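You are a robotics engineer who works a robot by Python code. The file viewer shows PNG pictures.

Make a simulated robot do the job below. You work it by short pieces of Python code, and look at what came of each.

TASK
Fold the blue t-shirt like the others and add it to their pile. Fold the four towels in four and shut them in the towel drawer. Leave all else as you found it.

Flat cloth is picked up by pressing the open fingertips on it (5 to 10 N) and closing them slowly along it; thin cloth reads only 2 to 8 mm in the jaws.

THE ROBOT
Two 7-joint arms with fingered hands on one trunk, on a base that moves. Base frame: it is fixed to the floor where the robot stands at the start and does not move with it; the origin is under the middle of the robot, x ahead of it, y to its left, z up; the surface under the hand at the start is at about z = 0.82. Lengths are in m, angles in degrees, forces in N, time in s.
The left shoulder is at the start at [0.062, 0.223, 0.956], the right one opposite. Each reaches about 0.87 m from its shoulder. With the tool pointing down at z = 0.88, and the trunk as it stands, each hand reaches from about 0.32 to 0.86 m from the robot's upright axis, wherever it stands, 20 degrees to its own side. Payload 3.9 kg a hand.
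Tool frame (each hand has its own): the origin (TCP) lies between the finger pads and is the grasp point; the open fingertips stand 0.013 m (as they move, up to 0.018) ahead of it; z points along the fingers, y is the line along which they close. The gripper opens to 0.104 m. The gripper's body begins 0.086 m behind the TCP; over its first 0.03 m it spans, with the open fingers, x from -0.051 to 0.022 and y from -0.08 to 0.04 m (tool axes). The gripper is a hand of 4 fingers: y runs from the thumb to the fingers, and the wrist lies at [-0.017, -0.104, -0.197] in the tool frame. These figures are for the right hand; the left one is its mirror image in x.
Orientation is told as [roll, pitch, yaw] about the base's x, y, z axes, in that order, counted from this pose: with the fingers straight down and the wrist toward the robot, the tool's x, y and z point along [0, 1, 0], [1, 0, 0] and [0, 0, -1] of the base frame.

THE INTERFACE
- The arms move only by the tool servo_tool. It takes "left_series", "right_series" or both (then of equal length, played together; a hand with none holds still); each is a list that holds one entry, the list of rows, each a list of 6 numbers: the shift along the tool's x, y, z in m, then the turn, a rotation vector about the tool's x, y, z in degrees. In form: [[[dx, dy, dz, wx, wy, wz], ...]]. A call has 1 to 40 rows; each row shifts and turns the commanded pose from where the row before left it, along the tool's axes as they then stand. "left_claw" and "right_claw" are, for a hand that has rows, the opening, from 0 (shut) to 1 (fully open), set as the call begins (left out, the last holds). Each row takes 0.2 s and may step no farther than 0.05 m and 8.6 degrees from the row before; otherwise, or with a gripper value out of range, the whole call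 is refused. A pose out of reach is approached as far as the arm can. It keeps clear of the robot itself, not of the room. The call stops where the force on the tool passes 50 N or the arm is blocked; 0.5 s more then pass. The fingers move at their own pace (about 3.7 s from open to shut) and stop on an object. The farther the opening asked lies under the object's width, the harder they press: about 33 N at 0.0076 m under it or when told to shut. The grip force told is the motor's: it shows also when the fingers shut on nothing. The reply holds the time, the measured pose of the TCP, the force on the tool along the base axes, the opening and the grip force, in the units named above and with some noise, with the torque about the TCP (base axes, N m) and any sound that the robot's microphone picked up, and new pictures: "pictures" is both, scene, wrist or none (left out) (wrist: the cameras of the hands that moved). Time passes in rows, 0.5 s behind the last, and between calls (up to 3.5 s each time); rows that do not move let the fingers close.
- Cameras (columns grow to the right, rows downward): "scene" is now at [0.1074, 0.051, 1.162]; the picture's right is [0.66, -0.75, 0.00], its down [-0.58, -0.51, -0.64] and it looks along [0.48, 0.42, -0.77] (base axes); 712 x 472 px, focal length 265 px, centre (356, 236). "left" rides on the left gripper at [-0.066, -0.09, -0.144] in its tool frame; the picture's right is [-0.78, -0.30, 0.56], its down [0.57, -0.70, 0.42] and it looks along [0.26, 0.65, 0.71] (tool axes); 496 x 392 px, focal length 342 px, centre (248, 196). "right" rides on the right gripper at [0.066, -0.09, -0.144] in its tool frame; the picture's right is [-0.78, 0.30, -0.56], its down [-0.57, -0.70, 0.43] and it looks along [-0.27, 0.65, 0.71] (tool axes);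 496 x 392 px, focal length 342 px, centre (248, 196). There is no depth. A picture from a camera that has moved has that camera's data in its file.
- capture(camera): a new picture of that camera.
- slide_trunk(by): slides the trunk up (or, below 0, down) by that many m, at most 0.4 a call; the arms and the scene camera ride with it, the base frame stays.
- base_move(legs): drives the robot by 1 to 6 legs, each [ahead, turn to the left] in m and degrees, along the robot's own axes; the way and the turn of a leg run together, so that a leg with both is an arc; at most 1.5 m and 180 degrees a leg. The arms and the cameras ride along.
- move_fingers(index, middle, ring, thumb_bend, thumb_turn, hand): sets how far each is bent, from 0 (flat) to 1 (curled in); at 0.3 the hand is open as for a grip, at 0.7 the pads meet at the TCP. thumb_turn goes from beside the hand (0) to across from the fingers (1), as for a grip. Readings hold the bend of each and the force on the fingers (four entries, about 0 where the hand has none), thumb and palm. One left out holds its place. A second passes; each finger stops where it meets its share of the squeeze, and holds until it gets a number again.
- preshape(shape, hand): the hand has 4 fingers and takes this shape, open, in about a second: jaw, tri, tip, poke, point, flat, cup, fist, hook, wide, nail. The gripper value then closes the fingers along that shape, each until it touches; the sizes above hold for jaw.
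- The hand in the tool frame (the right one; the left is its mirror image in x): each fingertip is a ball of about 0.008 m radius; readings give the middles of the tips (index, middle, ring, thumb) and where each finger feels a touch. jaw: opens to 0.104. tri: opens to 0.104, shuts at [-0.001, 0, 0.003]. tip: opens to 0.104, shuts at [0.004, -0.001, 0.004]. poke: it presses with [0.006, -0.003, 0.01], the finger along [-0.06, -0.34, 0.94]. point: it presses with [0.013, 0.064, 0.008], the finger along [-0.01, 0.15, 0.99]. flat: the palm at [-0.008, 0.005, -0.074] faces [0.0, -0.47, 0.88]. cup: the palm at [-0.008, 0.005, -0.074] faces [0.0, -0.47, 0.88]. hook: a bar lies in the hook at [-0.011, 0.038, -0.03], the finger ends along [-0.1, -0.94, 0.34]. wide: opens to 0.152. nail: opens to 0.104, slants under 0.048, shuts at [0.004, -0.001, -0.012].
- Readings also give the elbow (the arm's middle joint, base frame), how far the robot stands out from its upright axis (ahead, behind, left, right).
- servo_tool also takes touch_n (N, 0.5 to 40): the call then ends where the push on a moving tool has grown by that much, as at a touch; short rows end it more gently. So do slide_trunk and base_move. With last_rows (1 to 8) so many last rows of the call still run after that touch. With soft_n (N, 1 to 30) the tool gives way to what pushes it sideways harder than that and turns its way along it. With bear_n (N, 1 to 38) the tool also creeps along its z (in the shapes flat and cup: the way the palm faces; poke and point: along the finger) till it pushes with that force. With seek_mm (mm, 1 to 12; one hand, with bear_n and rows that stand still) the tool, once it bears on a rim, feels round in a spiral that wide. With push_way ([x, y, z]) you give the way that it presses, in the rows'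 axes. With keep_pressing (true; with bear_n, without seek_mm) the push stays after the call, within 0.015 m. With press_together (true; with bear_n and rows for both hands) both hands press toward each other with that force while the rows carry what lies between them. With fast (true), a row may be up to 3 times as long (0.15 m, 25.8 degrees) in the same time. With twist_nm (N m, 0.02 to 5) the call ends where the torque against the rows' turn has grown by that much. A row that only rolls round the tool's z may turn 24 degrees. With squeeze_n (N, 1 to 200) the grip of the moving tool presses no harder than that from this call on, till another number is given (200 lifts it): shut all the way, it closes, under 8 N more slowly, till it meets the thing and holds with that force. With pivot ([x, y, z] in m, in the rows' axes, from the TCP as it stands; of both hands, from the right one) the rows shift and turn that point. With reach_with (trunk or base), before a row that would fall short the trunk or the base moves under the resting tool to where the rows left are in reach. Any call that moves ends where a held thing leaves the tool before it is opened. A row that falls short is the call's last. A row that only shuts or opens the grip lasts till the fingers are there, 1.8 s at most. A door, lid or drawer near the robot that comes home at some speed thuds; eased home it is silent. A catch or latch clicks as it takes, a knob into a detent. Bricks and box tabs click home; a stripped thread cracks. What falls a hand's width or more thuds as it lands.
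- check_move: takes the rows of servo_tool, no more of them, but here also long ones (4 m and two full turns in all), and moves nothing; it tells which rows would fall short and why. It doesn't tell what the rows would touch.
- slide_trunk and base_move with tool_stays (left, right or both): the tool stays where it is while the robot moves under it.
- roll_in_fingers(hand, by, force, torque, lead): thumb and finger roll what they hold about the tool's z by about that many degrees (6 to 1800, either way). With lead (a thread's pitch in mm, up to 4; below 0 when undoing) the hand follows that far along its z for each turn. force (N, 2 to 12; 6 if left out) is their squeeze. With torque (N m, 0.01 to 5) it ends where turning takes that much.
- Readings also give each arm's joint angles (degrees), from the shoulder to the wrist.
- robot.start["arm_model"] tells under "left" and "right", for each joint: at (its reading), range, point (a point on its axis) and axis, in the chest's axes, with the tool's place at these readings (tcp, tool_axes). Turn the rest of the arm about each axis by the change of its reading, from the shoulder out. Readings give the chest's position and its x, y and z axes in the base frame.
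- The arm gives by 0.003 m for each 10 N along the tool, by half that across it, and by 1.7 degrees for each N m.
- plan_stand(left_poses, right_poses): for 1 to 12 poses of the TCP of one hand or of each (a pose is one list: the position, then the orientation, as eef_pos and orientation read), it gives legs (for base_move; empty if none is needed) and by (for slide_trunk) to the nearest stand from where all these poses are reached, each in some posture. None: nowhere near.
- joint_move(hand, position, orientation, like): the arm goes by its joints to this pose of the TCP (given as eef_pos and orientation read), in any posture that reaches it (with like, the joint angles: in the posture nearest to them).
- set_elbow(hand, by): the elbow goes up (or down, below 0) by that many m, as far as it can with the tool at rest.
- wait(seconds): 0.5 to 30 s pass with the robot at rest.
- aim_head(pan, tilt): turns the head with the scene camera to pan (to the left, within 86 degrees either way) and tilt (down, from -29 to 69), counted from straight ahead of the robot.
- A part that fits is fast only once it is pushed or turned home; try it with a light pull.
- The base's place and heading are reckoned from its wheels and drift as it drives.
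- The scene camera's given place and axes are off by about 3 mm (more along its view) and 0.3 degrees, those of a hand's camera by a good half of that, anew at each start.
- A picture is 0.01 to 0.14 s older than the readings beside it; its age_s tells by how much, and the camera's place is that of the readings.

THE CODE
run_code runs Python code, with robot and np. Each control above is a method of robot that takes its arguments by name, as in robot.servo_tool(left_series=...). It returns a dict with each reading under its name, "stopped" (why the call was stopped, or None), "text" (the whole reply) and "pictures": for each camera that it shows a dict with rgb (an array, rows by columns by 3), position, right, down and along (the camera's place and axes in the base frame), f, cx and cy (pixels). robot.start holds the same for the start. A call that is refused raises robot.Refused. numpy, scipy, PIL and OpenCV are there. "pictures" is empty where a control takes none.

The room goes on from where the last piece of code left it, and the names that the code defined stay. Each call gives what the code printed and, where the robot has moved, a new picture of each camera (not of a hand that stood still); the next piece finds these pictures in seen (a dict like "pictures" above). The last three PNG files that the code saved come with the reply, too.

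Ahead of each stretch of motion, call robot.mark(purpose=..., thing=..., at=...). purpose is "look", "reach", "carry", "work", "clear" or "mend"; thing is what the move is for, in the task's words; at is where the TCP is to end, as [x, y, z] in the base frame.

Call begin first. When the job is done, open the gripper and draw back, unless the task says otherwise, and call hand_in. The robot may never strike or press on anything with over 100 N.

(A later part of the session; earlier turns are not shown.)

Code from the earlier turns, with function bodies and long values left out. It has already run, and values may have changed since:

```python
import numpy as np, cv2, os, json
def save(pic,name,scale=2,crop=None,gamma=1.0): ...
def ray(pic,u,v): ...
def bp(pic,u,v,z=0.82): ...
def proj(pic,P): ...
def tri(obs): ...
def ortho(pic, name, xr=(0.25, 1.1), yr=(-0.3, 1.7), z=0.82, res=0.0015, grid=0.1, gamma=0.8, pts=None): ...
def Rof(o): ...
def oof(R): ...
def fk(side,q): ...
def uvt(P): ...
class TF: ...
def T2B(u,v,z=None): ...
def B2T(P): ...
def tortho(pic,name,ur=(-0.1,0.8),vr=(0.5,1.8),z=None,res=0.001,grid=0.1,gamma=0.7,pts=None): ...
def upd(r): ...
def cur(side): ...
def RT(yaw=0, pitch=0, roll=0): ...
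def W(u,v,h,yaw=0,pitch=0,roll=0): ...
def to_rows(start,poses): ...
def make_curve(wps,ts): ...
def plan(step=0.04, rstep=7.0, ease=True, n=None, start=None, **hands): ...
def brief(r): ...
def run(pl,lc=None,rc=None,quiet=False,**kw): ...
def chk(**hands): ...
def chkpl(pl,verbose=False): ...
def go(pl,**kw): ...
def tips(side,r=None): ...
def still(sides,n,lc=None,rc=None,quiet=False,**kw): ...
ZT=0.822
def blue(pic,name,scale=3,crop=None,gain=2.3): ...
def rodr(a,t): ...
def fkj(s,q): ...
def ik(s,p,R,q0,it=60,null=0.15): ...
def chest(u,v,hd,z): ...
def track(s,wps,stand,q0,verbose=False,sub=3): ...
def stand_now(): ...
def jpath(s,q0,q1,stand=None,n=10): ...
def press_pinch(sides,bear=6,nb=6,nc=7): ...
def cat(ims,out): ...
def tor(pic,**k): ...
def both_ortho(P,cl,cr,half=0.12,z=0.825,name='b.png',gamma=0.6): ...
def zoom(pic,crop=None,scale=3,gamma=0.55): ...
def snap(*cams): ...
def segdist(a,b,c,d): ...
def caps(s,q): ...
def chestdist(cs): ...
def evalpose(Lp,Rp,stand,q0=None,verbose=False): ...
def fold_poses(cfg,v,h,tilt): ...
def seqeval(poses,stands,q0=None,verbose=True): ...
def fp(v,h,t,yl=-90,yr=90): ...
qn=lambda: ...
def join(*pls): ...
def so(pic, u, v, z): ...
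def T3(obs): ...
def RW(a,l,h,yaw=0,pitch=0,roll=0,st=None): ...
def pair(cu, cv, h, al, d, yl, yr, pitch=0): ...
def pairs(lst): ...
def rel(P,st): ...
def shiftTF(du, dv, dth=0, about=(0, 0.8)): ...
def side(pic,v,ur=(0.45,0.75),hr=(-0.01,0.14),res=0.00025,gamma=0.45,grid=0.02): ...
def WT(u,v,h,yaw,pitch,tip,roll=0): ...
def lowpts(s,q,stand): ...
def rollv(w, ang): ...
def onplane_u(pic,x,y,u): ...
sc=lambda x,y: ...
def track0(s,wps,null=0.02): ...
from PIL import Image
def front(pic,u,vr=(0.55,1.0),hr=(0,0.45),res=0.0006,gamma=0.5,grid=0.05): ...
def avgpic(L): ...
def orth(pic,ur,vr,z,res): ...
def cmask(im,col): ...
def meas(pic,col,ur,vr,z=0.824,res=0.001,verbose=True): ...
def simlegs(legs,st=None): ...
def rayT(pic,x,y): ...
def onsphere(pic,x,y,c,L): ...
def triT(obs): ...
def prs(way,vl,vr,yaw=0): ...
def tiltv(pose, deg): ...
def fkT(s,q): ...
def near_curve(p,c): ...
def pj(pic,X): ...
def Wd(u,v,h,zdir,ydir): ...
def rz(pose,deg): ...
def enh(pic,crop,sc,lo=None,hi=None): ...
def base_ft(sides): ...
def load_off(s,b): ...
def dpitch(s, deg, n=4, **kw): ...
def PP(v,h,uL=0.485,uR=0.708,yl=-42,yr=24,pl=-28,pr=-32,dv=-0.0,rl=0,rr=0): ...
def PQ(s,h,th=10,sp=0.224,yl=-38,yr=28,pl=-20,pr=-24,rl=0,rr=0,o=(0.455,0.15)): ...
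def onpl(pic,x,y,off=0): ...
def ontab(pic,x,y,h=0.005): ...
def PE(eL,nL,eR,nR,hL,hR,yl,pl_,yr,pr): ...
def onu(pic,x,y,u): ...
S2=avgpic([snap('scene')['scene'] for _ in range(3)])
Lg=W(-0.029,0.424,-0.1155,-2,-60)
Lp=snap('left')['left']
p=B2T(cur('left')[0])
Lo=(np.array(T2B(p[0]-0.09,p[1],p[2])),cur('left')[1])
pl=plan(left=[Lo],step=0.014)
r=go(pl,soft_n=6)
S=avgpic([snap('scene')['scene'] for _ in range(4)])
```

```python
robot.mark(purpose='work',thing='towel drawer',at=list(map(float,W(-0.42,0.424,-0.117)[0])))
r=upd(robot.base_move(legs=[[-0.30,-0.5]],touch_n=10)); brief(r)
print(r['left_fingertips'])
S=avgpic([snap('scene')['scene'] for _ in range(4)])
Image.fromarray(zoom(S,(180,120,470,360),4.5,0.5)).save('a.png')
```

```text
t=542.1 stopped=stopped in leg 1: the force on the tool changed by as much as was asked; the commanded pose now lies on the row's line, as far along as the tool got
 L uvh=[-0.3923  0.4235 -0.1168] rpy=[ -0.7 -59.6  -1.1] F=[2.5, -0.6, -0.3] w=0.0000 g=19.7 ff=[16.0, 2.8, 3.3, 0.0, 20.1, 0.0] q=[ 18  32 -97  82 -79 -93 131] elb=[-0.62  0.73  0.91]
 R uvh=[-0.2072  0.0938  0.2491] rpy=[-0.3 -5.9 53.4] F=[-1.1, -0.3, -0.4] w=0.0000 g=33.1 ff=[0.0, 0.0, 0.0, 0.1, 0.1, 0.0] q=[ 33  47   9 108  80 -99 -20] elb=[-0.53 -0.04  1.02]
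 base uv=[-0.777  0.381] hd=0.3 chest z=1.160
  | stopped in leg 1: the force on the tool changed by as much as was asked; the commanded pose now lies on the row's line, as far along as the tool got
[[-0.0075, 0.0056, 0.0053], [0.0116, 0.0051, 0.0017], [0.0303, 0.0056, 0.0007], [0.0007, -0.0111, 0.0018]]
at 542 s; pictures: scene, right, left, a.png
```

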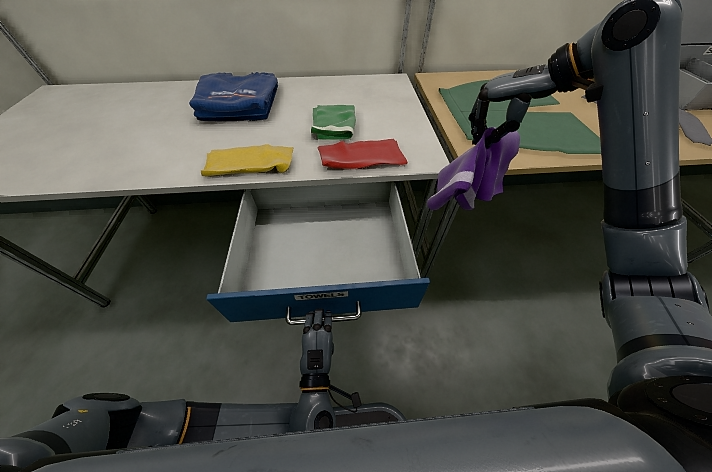

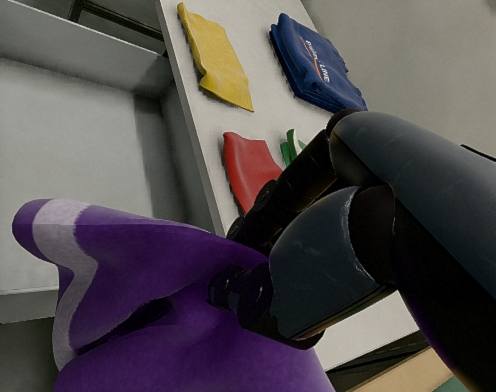

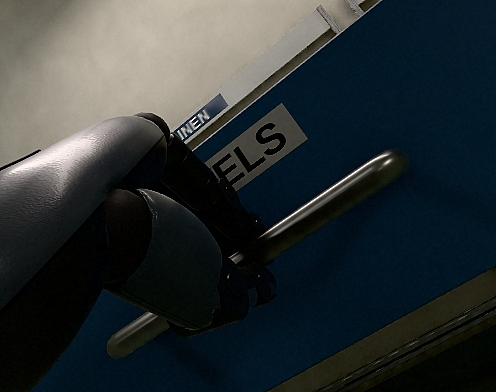

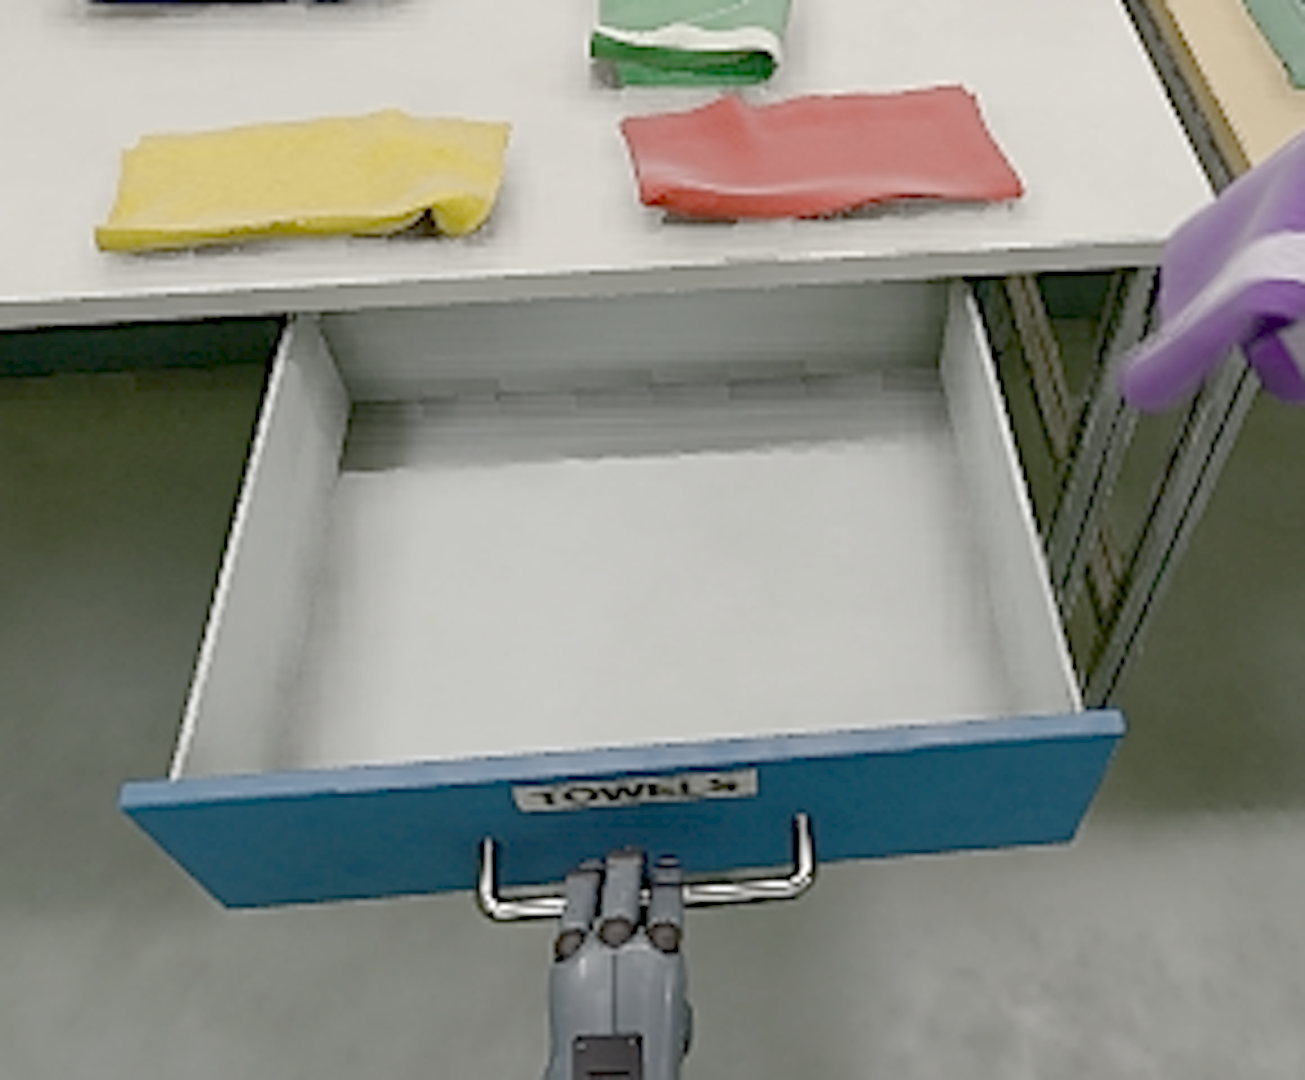

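```python
Rp=avgpic([snap('right')['right'] for _ in range(4)])
meas(S,'yellow',(0,0.25),(0.45,0.9));meas(S,'red',(0,0.225),(0.1,0.5))
px=lambda x,y:(180+x/4.5,120+y/4.5)
print('table edge',ontab(S,*px(600,268),0))
print('back-left floor corner',triT([(S,*px(354,403)),(Rp,133,94)]))
for h in (-0.17,-0.18): print(h,'floor BL',ontab(S,*px(354,403),h),'BR',ontab(S,*px(940,368),h),'left',ontab(S,*px(290,700),h),'right',ontab(S,*px(1005,690),h))
for h in (-0.032,-0.045,-0.06): print(h,'wall L',ontab(S,*px(293,320),h),ontab(S,*px(180,778),h),'wall R',ontab(S,*px(968,285),h),ontab(S,*px(1082,708),h),'front top',ontab(S,*px(126,786),h),ontab(S,*px(121,807),h),ontab(S,*px(1120,710),h))
Image.fromarray(zoom(Rp,(0,0,300,392),3,0.5)).save('a.png')
```

```text
yellow centroid [0.1223 0.6745] area 0.0377 rect ang 0.0 ext [0.157 0.285] corners FL,FR,NR,NL [[0.183, 0.806], [0.179, 0.535], [0.053, 0.544], [0.054, 0.806]]
red centroid [0.1265 0.2913] area 0.0371 rect ang 3.7 ext [0.162 0.287] corners FL,FR,NR,NL [[0.18, 0.439], [0.204, 0.172], [0.062, 0.151], [0.072, 0.425]]
table edge [0.0055 0.4556 0.    ]
back-left floor corner (array([-0.033 ,  0.636 , -0.1166]), [0.0292, 0.0292])
-0.17 floor BL [ 0.0575  0.679  -0.17  ] BR [ 0.0583  0.193  -0.17  ] left [-0.22    0.6826 -0.17  ] right [-0.252   0.1975 -0.17  ]
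-0.18 floor BL [ 0.0675  0.6832 -0.18  ] BR [ 0.0683  0.1904 -0.18  ] left [-0.214   0.6869 -0.18  ] right [-0.2464  0.195  -0.18  ]
-0.032 wall L [ 0.0058  0.6746 -0.032 ] [-0.3455  0.6725 -0.032 ] wall R [ 0.0036  0.1949 -0.032 ] [-0.3433  0.1924 -0.032 ] front top [-0.3478  0.6995 -0.032 ] [-0.3596  0.699  -0.032 ] [-0.3462  0.1721 -0.032 ]
-0.045 wall L [ 0.0206  0.6814 -0.045 ] [-0.3386  0.6792 -0.045 ] wall R [ 0.0183  0.1908 -0.045 ] [-0.3363  0.1882 -0.045 ] front top [-0.341   0.7068 -0.045 ] [-0.353   0.7063 -0.045 ] [-0.3393  0.1674 -0.045 ]
-0.06 wall L [ 0.0377  0.6892 -0.06  ] [-0.3307  0.687  -0.06  ] wall R [ 0.0353  0.1861 -0.06  ] [-0.3284  0.1834 -0.06  ] front top [-0.3332  0.7153 -0.06  ] [-0.3455  0.7148 -0.06  ] [-0.3314  0.1621 -0.06  ]
at 546 s; pictures: a.png
```

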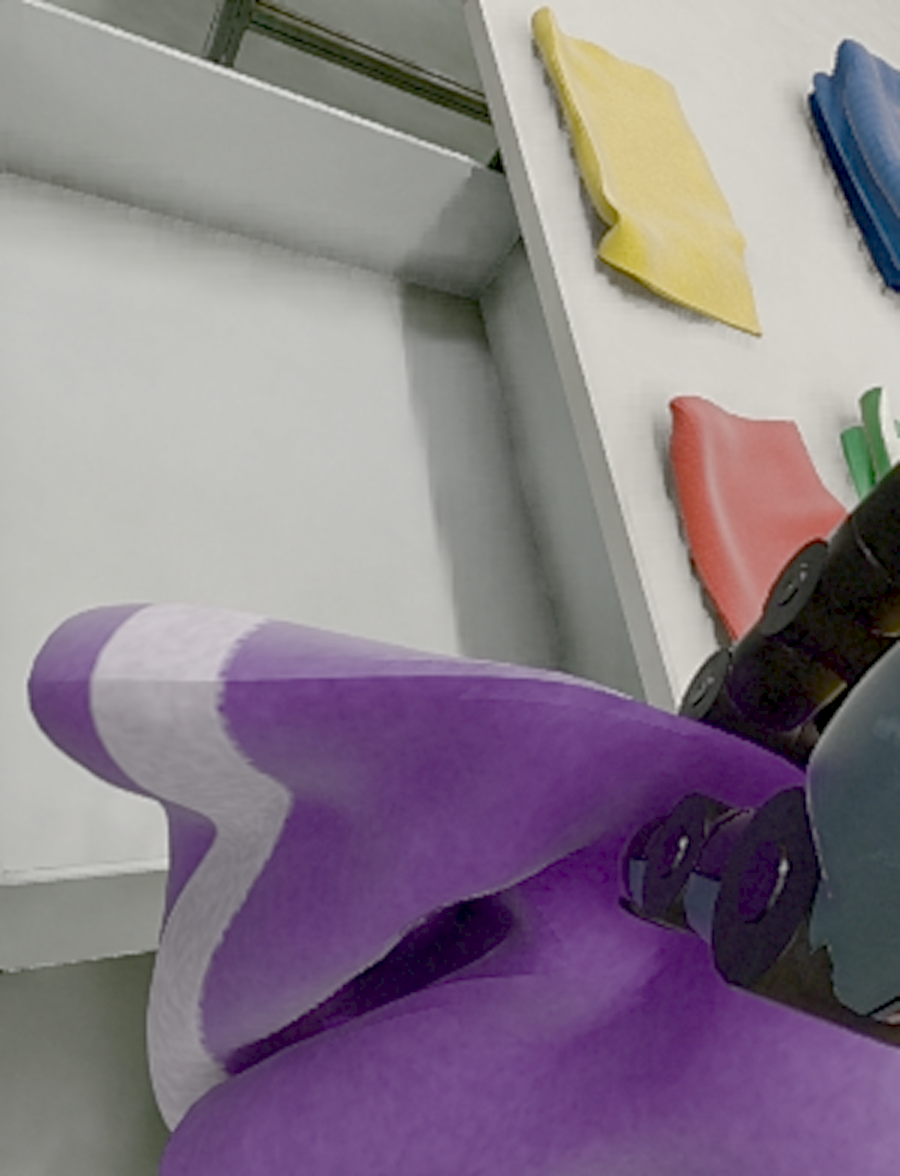

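```python
print('BL floor',triT([(S,*px(354,403)),(Rp,479/3,298/3)]))
print('yellow FR check',triT([(S,*px(512,122)),(Rp,761/3,335/3)]))
for h in (-0.035,-0.045,-0.055): print(h,'left wall top (R cam)',ontab(Rp,250/3,84/3,h),'right wall top',ontab(Rp,80/3,872/3,h))
for h in (-0.165,-0.175,-0.185): print(h,'left floor edge (R cam)',ontab(Rp,200/3,224/3,h),ontab(Rp,479/3,298/3,h),'outer bottom right',ontab(Rp,80/3,963/3,h))
print('table edge R',ontab(Rp,600/3,400/3,0))
```

```text
BL floor (array([ 0.0422,  0.6721, -0.1661]), [0.0085, 0.0085])
yellow FR check (array([0.1601, 0.5219, 0.0061]), [0.0087, 0.0087])
-0.035 left wall top (R cam) [-0.1771  0.6431 -0.035 ] right wall top [-0.2622  0.1759 -0.035 ]
-0.045 left wall top (R cam) [-0.1735  0.6573 -0.045 ] right wall top [-0.2608  0.1789 -0.045 ]
-0.055 left wall top (R cam) [-0.17    0.6716 -0.055 ] right wall top [-0.2593  0.1819 -0.055 ]
-0.165 left floor edge (R cam) [-0.1739  0.6585 -0.165 ] [ 0.0323  0.6614 -0.165 ] outer bottom right [-0.243   0.1742 -0.165 ]
-0.175 left floor edge (R cam) [-0.1712  0.6697 -0.175 ] [ 0.0388  0.6726 -0.175 ] outer bottom right [-0.2415  0.1765 -0.175 ]
-0.185 left floor edge (R cam) [-0.1684  0.6808 -0.185 ] [ 0.0453  0.6838 -0.185 ] outer bottom right [-0.24    0.1787 -0.185 ]
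table edge R [-0.0084  0.4197  0.    ]
at 546 s; pictures: none, as the robot has not moved
```

```python
FL=-0.172
QL={'left':np.array([70,60,-75,110,95,-45,-30.]),'right':np.array([70,60,-75,110,95,-45,-30.])}
tests={'right':[('purple start',W(-0.12,0.33,FL+0.18,90,10)),('purple mid',W(-0.11,0.45,FL+0.11,90,45)),('purple end',W(-0.09,0.585,FL+0.033,90,28)),
   ('red pinch',W(0.118,0.298,0.015,94,-2)),('red start',W(-0.26,0.25,FL+0.17,90,10)),('red mid',W(-0.26,0.33,FL+0.11,90,45)),('red end',W(-0.26,0.42,FL+0.033,90,28)),('red end far',W(-0.26,0.585,FL+0.033,90,28)),
   ('green pinch',W(0.24,0.38,0.015,0,-2)),('green start',W(-0.1,0.15,FL+0.26,90,10)),('green end',W(-0.08,0.42,FL+0.033,90,28))],
 'left':[('yellow pinch',W(0.112,0.66,0.015,-90,-1)),('y start',W(-0.26,0.62,FL+0.17,-90,10)),('y mid',W(-0.26,0.53,FL+0.11,-90,45)),('y end',W(-0.26,0.44,FL+0.033,-90,28)),('y end far',W(-0.26,0.285,FL+0.033,-90,28))]}
for st in [(-0.51,0.382,0.3,1.16),(-0.51,0.382,0.3,1.22),(-0.54,0.382,0.3,1.16)]:
    print(st)
    for s in tests:
        for nm,w in tests[s]:
            o=evalpose(w if s=='left' else None,w if s=='right' else None,st,QL)
            print('  %-14s err %.3f mg %2.0f chest %.3f'%(nm,o['err'],o['mg'],o['dc']),o['q'][s].astype(int).tolist())
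```

```text
(-0.51, 0.382, 0.3, 1.16)
  purple start   err 0.000 mg 10 chest 0.106 [64, 66, -84, 134, 74, -48, -8]
  purple mid     err 0.000 mg 37 chest 0.048 [79, 14, -96, 93, 77, -76, 8]
  purple end     err 0.000 mg 15 chest 0.011 [68, -8, -93, 59, 72, -60, -5]
  red pinch      err 0.000 mg 47 chest 0.083 [60, 41, -56, 71, 105, -68, -63]
  red start      err 0.019 mg  0 chest -0.095 [-38, -23, -31, 144, -7, -115, -89]
  red mid        err 0.000 mg 11 chest 0.034 [68, 35, -104, 133, 56, -82, 28]
  red end        err 0.000 mg 25 chest 0.034 [52, 28, -101, 119, 39, -69, 22]
  red end far    err 0.000 mg 19 chest 0.015 [63, -4, -101, 88, 54, -65, 25]
  green pinch    err 0.000 mg 44 chest 0.057 [70, 21, -76, 58, 41, -55, 67]
  green start    err 0.000 mg  9 chest 0.117 [62, 99, -69, 135, 114, -55, -48]
  green end      err 0.000 mg 48 chest 0.062 [64, 25, -94, 94, 64, -58, -2]
  yellow pinch   err 0.000 mg 37 chest 0.098 [53, 54, -48, 66, 110, -78, -78]
  y start        err 0.036 mg  0 chest 0.035 [-25, 14, 1, 144, 49, -115, -69]
  y mid          err 0.000 mg  0 chest 0.035 [58, 56, -104, 144, 45, -82, 17]
  y end          err 0.000 mg 15 chest 0.035 [38, 46, -95, 129, 31, -70, 10]
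  y end far      err 0.000 mg 35 chest 0.034 [57, 16, -102, 109, 45, -67, 26]
(-0.51, 0.382, 0.3, 1.22)
  purple start   err 0.000 mg 16 chest 0.103 [56, 61, -85, 128, 66, -46, -10]
  purple mid     err 0.000 mg 32 chest 0.040 [72, 9, -99, 85, 72, -73, 5]
  purple end     err 0.000 mg  4 chest -0.013 [61, -19, -93, 37, 72, -55, -16]
  red pinch      err 0.000 mg 49 chest 0.076 [57, 35, -56, 64, 102, -66, -69]
  red start      err 0.000 mg  0 chest 0.061 [87, 74, -146, 144, 10, -20, 35]
  red mid        err 0.000 mg 20 chest 0.034 [59, 32, -106, 124, 48, -80, 25]
  red end        err 0.000 mg 36 chest 0.053 [40, 25, -99, 108, 32, -67, 14]
  red end far    err 0.000 mg 15 chest -0.000 [49, -8, -100, 76, 45, -64, 16]
  green pinch    err 0.000 mg 37 chest 0.046 [66, 14, -76, 47, 36, -49, 66]
  green start    err 0.000 mg 12 chest 0.118 [57, 94, -74, 132, 105, -49, -48]
  green end      err 0.000 mg 43 chest 0.051 [55, 20, -92, 83, 59, -56, -7]
  yellow pinch   err 0.000 mg 39 chest 0.091 [51, 48, -47, 58, 107, -76, -84]
  y start        err 0.000 mg  0 chest 0.033 [-34, 16, -4, 144, 42, -104, -75]
  y mid          err 0.000 mg 10 chest 0.035 [46, 52, -102, 134, 36, -81, 12]
  y end          err 0.000 mg 26 chest 0.056 [30, 42, -93, 118, 27, -65, 4]
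  y end far      err 0.000 mg 36 chest 0.034 [45, 13, -100, 98, 37, -66, 17]
(-0.54, 0.382, 0.3, 1.16)
  purple start   err 0.000 mg 16 chest 0.104 [65, 64, -83, 128, 79, -49, -13]
  purple mid     err 0.000 mg 36 chest 0.046 [79, 13, -95, 87, 79, -76, 3]
  purple end     err 0.000 mg 11 chest 0.004 [69, -12, -91, 48, 76, -59, -13]
  red pinch      err 0.000 mg 43 chest 0.075 [64, 34, -54, 58, 104, -72, -68]
  red start      err 0.014 mg  0 chest -0.007 [-22, 0, -23, 144, 21, -115, -64]
  red mid        err 0.000 mg 14 chest 0.064 [69, 36, -102, 130, 59, -80, 24]
  red end        err 0.000 mg 28 chest 0.064 [54, 28, -100, 116, 43, -67, 19]
  red end far    err 0.000 mg 19 chest 0.017 [65, -4, -100, 85, 58, -63, 21]
  green pinch    err 0.000 mg 36 chest 0.046 [74, 13, -78, 41, 48, -50, 60]
  green start    err 0.000 mg 16 chest 0.117 [62, 94, -68, 128, 114, -57, -49]
  green end      err 0.000 mg 47 chest 0.060 [64, 24, -93, 88, 68, -58, -7]
  yellow pinch   err 0.000 mg 33 chest 0.090 [59, 46, -48, 51, 108, -82, -83]
  y start        err 0.000 mg  0 chest 0.084 [-37, 145, 10, 144, 151, -12, -82]
  y mid          err 0.000 mg  4 chest 0.065 [61, 56, -103, 140, 50, -80, 14]
  y end          err 0.000 mg 18 chest 0.065 [43, 46, -95, 126, 37, -67, 8]
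  y end far      err 0.000 mg 37 chest 0.047 [59, 16, -101, 107, 48, -65, 22]
at 546 s; pictures: none, as the robot has not moved
```

```python
robot.mark(purpose='clear',thing='towel drawer',at=list(map(float,W(-0.2,0.66,0.13)[0])))
r=still(['left'],5,lc=0.40,squeeze_n=200,quiet=True)
p=B2T(cur('left')[0])-[0,0,ZT]; print(p,r['left_gripper_width'],r['left_fingertips'])
Ls=[W(p[0]-0.028,0.426,p[2]+0.018,-2,-60),W(p[0]-0.035,0.47,-0.03,-12,-55),W(p[0]+0.01,0.55,0.06,-35,-38),W(-0.28,0.63,0.12,-58,-20),W(-0.20,0.66,0.13,-70,-10)]
st=tuple(np.round(stand_now(),3))
seqeval([(w,cur('right')) for w in Ls],[st]*5,q0=qn())
pl=plan(left=Ls,step=0.03,rstep=6)
print(len(pl['left']),chkpl(pl))
```

```text
[-0.39265895  0.42329385 -0.1164    ] 0.0411 [[-0.009, 0.0292, 0.0041], [0.0105, 0.0288, 0.0036], [0.0317, 0.0287, 0.0005], [0.0009, -0.0296, 0.0029]]
(np.float64(-0.774), np.float64(0.382), np.float64(0.347), np.float64(1.16)) err 0.000 mg 34 chest 0.002 arms 0.335 {'left': [0, 34, -79, 88, -98, -81, 127], 'right': [31, 71, -3, 108, 98, -79, -19]}
(np.float64(-0.774), np.float64(0.382), np.float64(0.347), np.float64(1.16)) err 0.000 mg 31 chest -0.018 arms 0.335 {'left': [0, 56, -78, 113, -94, -70, 126], 'right': [31, 72, -4, 108, 99, -78, -19]}
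(np.float64(-0.774), np.float64(0.382), np.float64(0.347), np.float64(1.16)) err 0.000 mg 11 chest 0.098 arms 0.335 {'left': [15, 103, -66, 133, -92, -33, 160], 'right': [31, 73, -5, 108, 100, -77, -20]}
(np.float64(-0.774), np.float64(0.382), np.float64(0.347), np.float64(1.16)) err 0.112 mg 0 chest 0.108 arms 0.327 {'left': [119, 96, -147, 124, -92, -4, 172], 'right': [32, 74, -6, 108, 101, -77, -20]}
(np.float64(-0.774), np.float64(0.382), np.float64(0.347), np.float64(1.16)) err 0.000 mg 36 chest 0.114 arms 0.332 {'left': [68, 85, -86, 84, -27, 54, 94], 'right': [32, 75, -6, 108, 101, -76, -20]}
left hand would fall short: row 11, 12, 13, 14, 15, 16, 17, 18, 19 (row 11: joint 7 at its end (1 is at the shoulder); short by 0.008 m and 2.0 degrees; another posture of the arm reaches the last pose; with reach_with the robot looks for a place from which the rows are in reach)
19 False
at 548 s; pictures: scene, left
```

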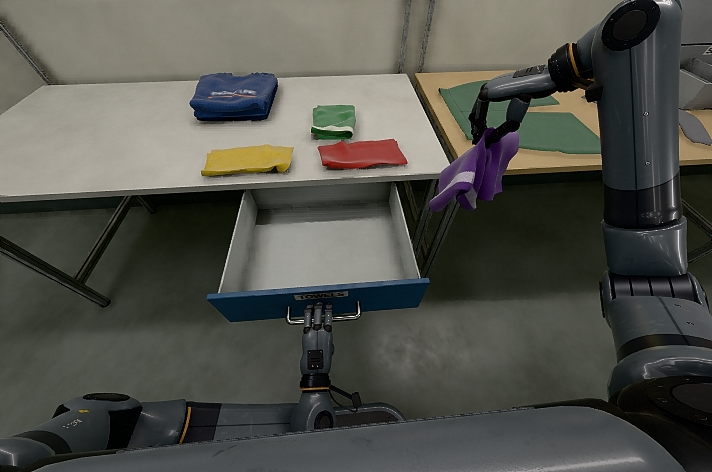

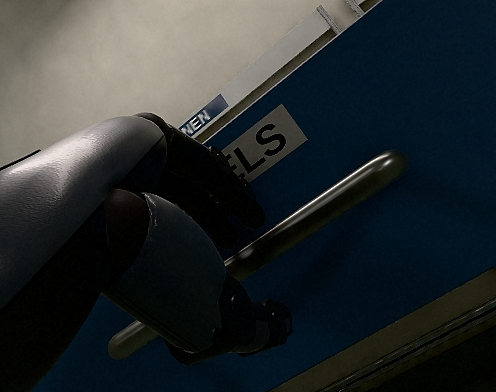

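```python
for Ls in ([W(p[0]-0.028,0.426,p[2]+0.018,-2,-60),W(-0.422,0.43,-0.04,0,-44),W(-0.375,0.44,0.025,0,-22),W(-0.29,0.48,0.07,-15,-4),W(-0.20,0.56,0.11,-50,0),W(-0.15,0.64,0.12,-80,-2)],
           [W(p[0]-0.028,0.426,p[2]+0.018,-2,-60),W(-0.422,0.42,-0.04,5,-50),W(-0.37,0.41,0.025,8,-35),W(-0.26,0.43,0.06,0,-15),W(-0.18,0.53,0.11,-40,-4),W(-0.15,0.64,0.12,-80,-2)]):
    seqeval([(w,cur('right')) for w in Ls],[st]*6,q0=qn())
    pl=plan(left=Ls,step=0.03,rstep=7)
    ok=chkpl(pl); print(len(pl['left']),ok)
    if ok: break
```

```text
(np.float64(-0.774), np.float64(0.382), np.float64(0.347), np.float64(1.16)) err 0.000 mg 34 chest 0.002 arms 0.335 {'left': [0, 34, -79, 88, -98, -81, 127], 'right': [31, 71, -3, 108, 98, -79, -19]}
(np.float64(-0.774), np.float64(0.382), np.float64(0.347), np.float64(1.16)) err 0.000 mg 31 chest -0.051 arms 0.328 {'left': [-7, 39, -73, 113, -82, -72, 105], 'right': [31, 72, -4, 108, 99, -78, -19]}
(np.float64(-0.774), np.float64(0.382), np.float64(0.347), np.float64(1.16)) err 0.000 mg 11 chest 0.004 arms 0.273 {'left': [-8, 30, -59, 133, -44, -74, 64], 'right': [31, 73, -5, 108, 100, -77, -20]}
(np.float64(-0.774), np.float64(0.382), np.float64(0.347), np.float64(1.16)) err 0.000 mg 11 chest 0.056 arms 0.335 {'left': [10, 28, -34, 133, 9, -87, 34], 'right': [32, 74, -6, 108, 101, -77, -20]}
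(np.float64(-0.774), np.float64(0.382), np.float64(0.347), np.float64(1.16)) err 0.000 mg 31 chest 0.097 arms 0.334 {'left': [31, 53, -23, 113, 69, -74, -6], 'right': [32, 75, -6, 108, 101, -76, -20]}
(np.float64(-0.774), np.float64(0.382), np.float64(0.347), np.float64(1.16)) err 0.000 mg 30 chest 0.099 arms 0.333 {'left': [47, 54, -27, 81, 99, -85, -55], 'right': [32, 75, -7, 108, 102, -75, -20]}
22 True
at 548 s; pictures: scene
```

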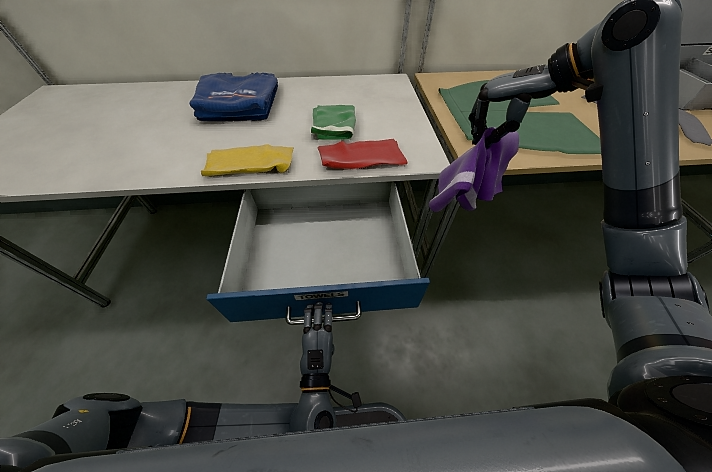

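```python
r=go(pl,quiet=True)
robot.mark(purpose='carry',thing='purple towel',at=list(map(float,W(-0.08,0.585,FL+0.033)[0])))
r=upd(robot.base_move(legs=[[0.255,0]])); brief(r)
S=avgpic([snap('scene')['scene'] for _ in range(4)])
meas(S,'red',(0,0.215),(0.1,0.5));meas(S,'green',(0.2,0.5),(0.2,0.55),z=0.835)
cat([tor(S,ur=(-0.42,0.25),vr=(0.05,0.85),z=ZT-0.035,grid=0.05),tor(S,ur=(-0.42,0.25),vr=(0.05,0.85),z=ZT+FL,grid=0.05)],'a.png')
```

```text
t=555.3 stopped=None
 L uvh=[0.103  0.6395 0.1183] rpy=[ -0.1  -2.2 -80.4] F=[-0.1, 0.0, -0.2] w=0.0414 g=0.1 ff=[0.1, 0.0, 0.0, 0.0, 0.0, 0.0] q=[ 57  64 -45  80 113 -75 -58] elb=[-0.25  0.82  1.13]
 R uvh=[0.043  0.0927 0.2488] rpy=[-0.3 -5.9 53.1] F=[-1.3, -0.3, -1.1] w=0.0000 g=32.8 ff=[0.0, 0.0, 0.0, 0.0, 0.0, 0.0] q=[ 33  47   9 108  80 -99 -20] elb=[-0.28 -0.04  1.02]
 base uv=[-0.522  0.385] hd=-0.2 chest z=1.160
red centroid [0.1247 0.2934] area 0.0384 rect ang 2.7 ext [0.151 0.29 ] corners FL,FR,NR,NL [[0.18, 0.442], [0.205, 0.172], [0.062, 0.151], [0.066, 0.425]]
green centroid [0.3695 0.3909] area 0.0198 rect ang -0.7 ext [0.168 0.164] corners FL,FR,NR,NL [[0.435, 0.457], [0.434, 0.301], [0.345, 0.309], [0.293, 0.462]]
at 555 s; pictures: scene, right, left, a.png
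```

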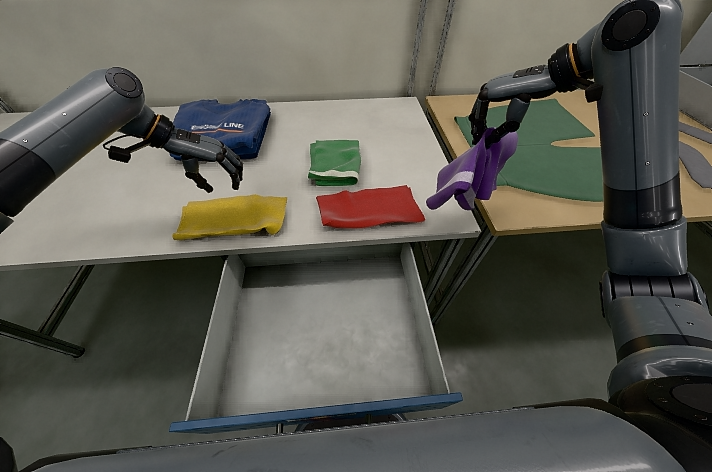

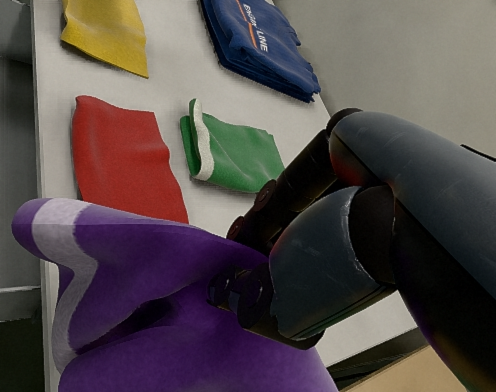

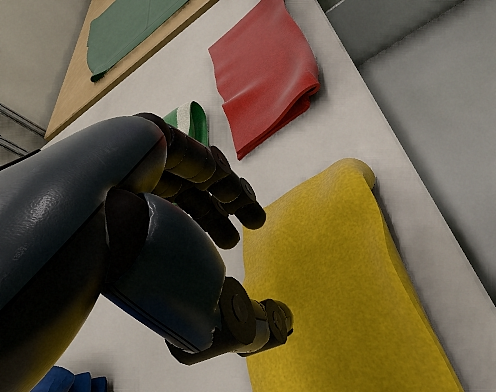

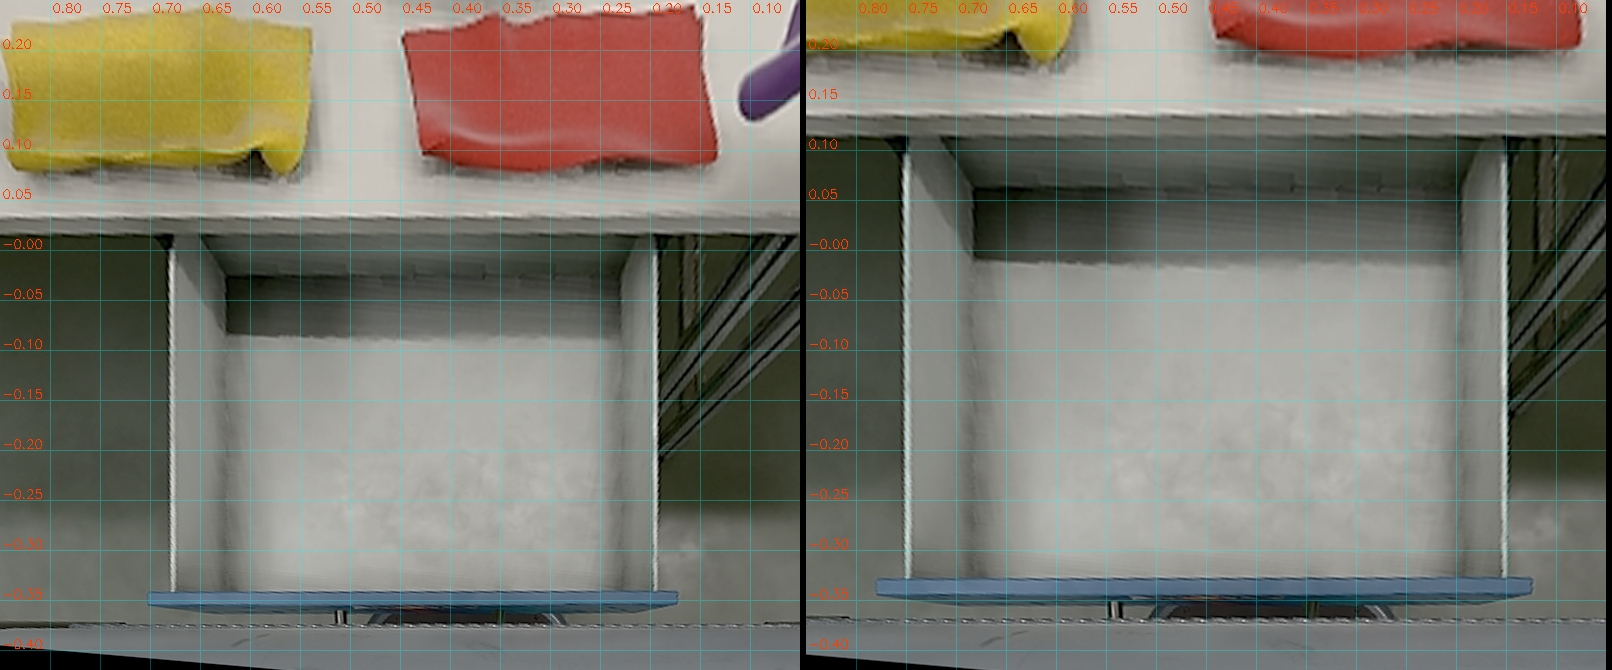

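```python
FL=-0.170
Rs=[W(-0.055,0.195,0.21,72,-3),W(-0.118,0.283,0.125,88,2),W(-0.125,0.30,FL+0.18,90,12),W(-0.112,0.322,FL+0.158,90,28),W(-0.092,0.362,FL+0.136,90,42),W(-0.082,0.412,FL+0.116,90,46),W(-0.08,0.47,FL+0.095,90,46),W(-0.08,0.52,FL+0.074,90,44)]
st=tuple(np.round(stand_now(),3))
seqeval([(cur('left'),w) for w in Rs+[W(-0.08,0.575,FL+0.034,90,24)]],[st]*9,q0=qn())
plA=plan(right=Rs[:3],step=0.035,rstep=6)
plB=plan(right=Rs[3:]+[W(-0.08,0.555,FL+0.052,90,36),W(-0.08,0.575,FL+0.034,90,24)],step=0.02,rstep=5,start={'right':Rs[2]})
print(len(plA['right']),len(plB['right']),chkpl(join(plA,plB)))
```

```text
(np.float64(-0.522), np.float64(0.384), np.float64(-0.153), np.float64(1.16)) err 0.000 mg 16 chest 0.106 arms 0.333 {'left': [56, 64, -44, 80, 112, -76, -58], 'right': [25, 71, -5, 128, 103, -78, -20]}
(np.float64(-0.522), np.float64(0.384), np.float64(-0.153), np.float64(1.16)) err 0.000 mg 6 chest 0.105 arms 0.333 {'left': [55, 63, -43, 80, 111, -76, -58], 'right': [30, 65, -27, 138, 91, -74, -21]}
(np.float64(-0.522), np.float64(0.384), np.float64(-0.153), np.float64(1.16)) err 0.000 mg 11 chest 0.100 arms 0.316 {'left': [54, 63, -42, 80, 111, -76, -58], 'right': [32, 57, -50, 133, 69, -73, -20]}
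(np.float64(-0.522), np.float64(0.384), np.float64(-0.153), np.float64(1.16)) err 0.000 mg 20 chest 0.091 arms 0.274 {'left': [54, 62, -41, 80, 110, -77, -58], 'right': [52, 49, -71, 124, 65, -79, -7]}
(np.float64(-0.522), np.float64(0.384), np.float64(-0.153), np.float64(1.16)) err 0.000 mg 33 chest 0.073 arms 0.211 {'left': [54, 62, -40, 81, 110, -77, -57], 'right': [69, 33, -86, 107, 70, -82, 0]}
(np.float64(-0.522), np.float64(0.384), np.float64(-0.153), np.float64(1.16)) err 0.000 mg 33 chest 0.055 arms 0.157 {'left': [53, 62, -40, 81, 109, -77, -57], 'right': [73, 19, -90, 92, 73, -82, 0]}
(np.float64(-0.522), np.float64(0.384), np.float64(-0.153), np.float64(1.16)) err 0.000 mg 29 chest 0.036 arms 0.121 {'left': [53, 62, -39, 81, 109, -78, -57], 'right': [74, 6, -91, 77, 75, -80, -2]}
(np.float64(-0.522), np.float64(0.384), np.float64(-0.153), np.float64(1.16)) err 0.000 mg 17 chest 0.017 arms 0.103 {'left': [53, 61, -39, 81, 108, -78, -57], 'right': [74, -6, -92, 61, 75, -77, -6]}
(np.float64(-0.522), np.float64(0.384), np.float64(-0.153), np.float64(1.16)) err 0.000 mg 19 chest 0.017 arms 0.114 {'left': [52, 61, -38, 81, 108, -78, -57], 'right': [66, -4, -89, 61, 70, -58, -9]}
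14 22 True
at 559 s; pictures: scene
```

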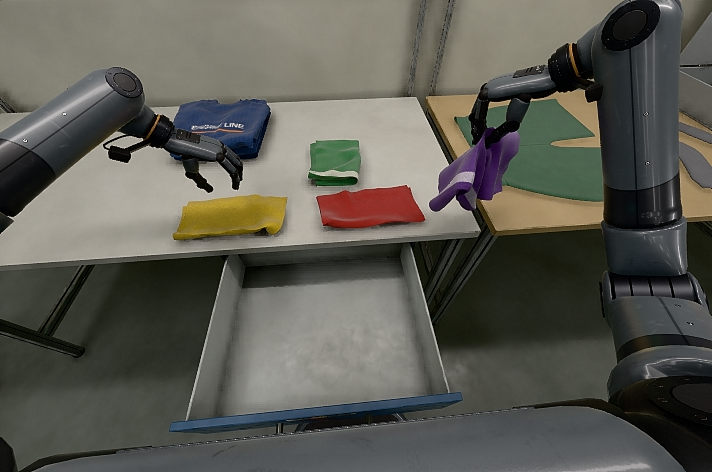

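```python
plB=plan(right=Rs[3:-1]+[W(-0.08,0.50,FL+0.082,90,45)],step=0.018,rstep=5,start={'right':Rs[2]})
r=go(join(plA,plB))
S=avgpic([snap('scene')['scene'] for _ in range(4)]); Rp=snap('right')['right']
cat([zoom(S,(220,240,420,400),5,0.55),zoom(Rp,None,1.8,0.55)],'a.png')
```

```text
t=565.9 stopped=None
 L uvh=[0.102  0.6396 0.1194] rpy=[  0.   -2.2 -80.4] F=[-0.2, -0.2, -0.1] w=0.0414 g=0.1 ff=[0.1, 0.0, 0.1, 0.0, 0.1, 0.1] q=[ 57  64 -45  80 113 -75 -58] elb=[-0.25  0.82  1.13]
 R uvh=[-0.0811  0.4999 -0.0873] rpy=[-0.3 45.2 89.8] F=[-1.3, -0.2, -0.6] w=0.0000 g=33.1 ff=[0.0, 0.1, 0.0, 0.0, 0.1, 0.0] q=[ 62  -3 -79  66  58 -88  -9] elb=[-0.2   0.25  1.02]
 base uv=[-0.522  0.385] hd=-0.2 chest z=1.160
  | right joints allow a turn about the tool's z of: [80.0, -20.0]
at 566 s; pictures: scene, right, a.png
```

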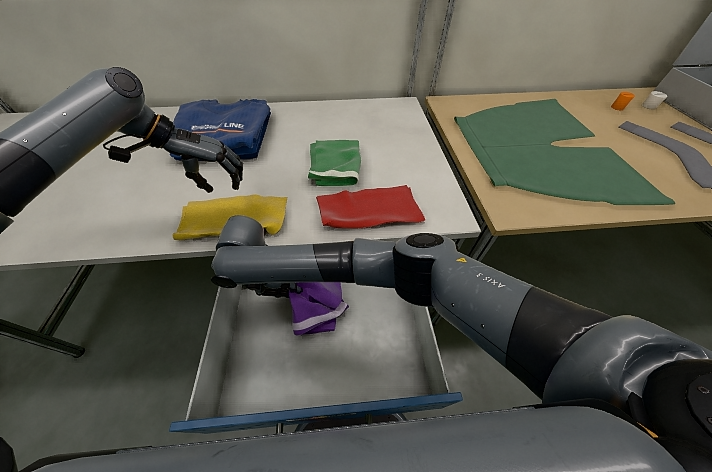

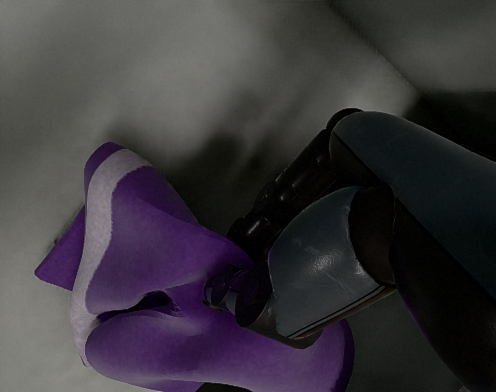

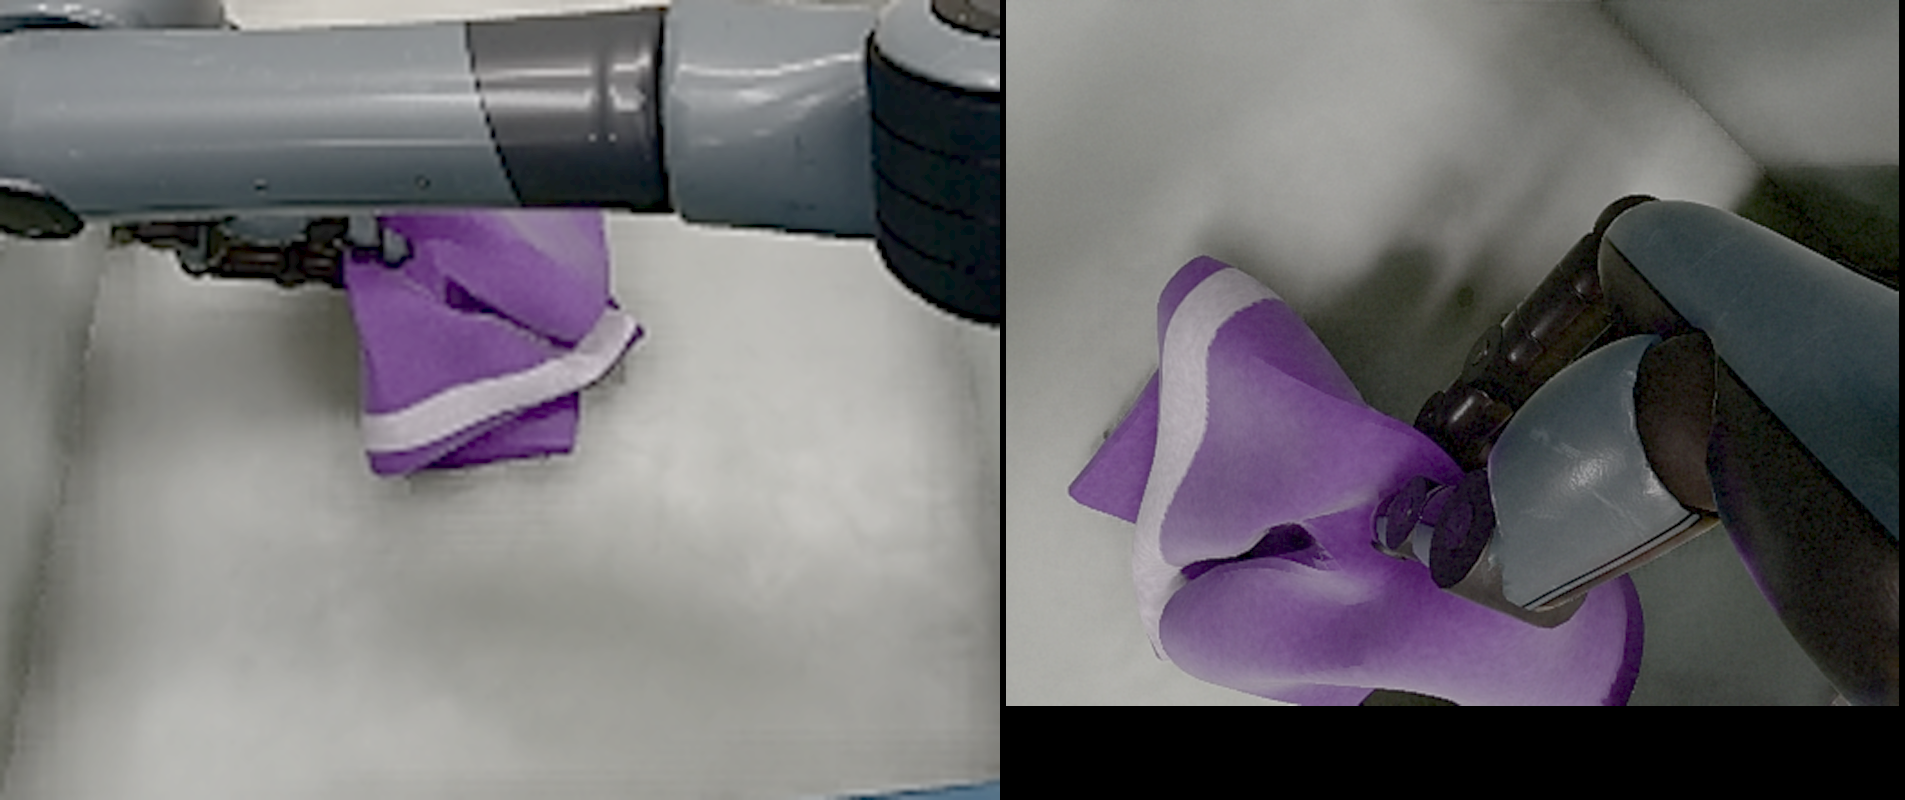

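```python
pl=plan(right=[W(-0.08,0.53,FL+0.062,90,44),W(-0.08,0.555,FL+0.042,90,38)],step=0.012,rstep=4)
r=go(pl)
S=avgpic([snap('scene')['scene'] for _ in range(4)]); Rp=avgpic([snap('right')['right'] for _ in range(3)])
cat([zoom(S,(200,240,400,400),5,0.55),zoom(Rp,None,1.8,0.5)],'a.png')
```

```text
t=567.8 stopped=None
 L uvh=[0.102  0.64   0.1192] rpy=[  0.   -2.2 -80.4] F=[0.0, -0.1, -0.1] w=0.0414 g=0.0 ff=[0.1, 0.0, 0.0, 0.0, 0.1, 0.0] q=[ 57  64 -45  80 113 -75 -58] elb=[-0.25  0.82  1.13]
 R uvh=[-0.08    0.5559 -0.1283] rpy=[ 0.  38.  89.9] F=[-1.3, -0.5, -1.1] w=0.0000 g=33.4 ff=[0.0, 0.0, 0.1, 0.0, 0.1, 0.0] q=[ 70 -13 -91  49  74 -70 -11] elb=[-0.21  0.3   1.04]
 base uv=[-0.522  0.385] hd=-0.2 chest z=1.159
  | right joints allow a turn about the tool's z of: [50.0, 0.0]
at 568 s; pictures: scene, right, a.png
```

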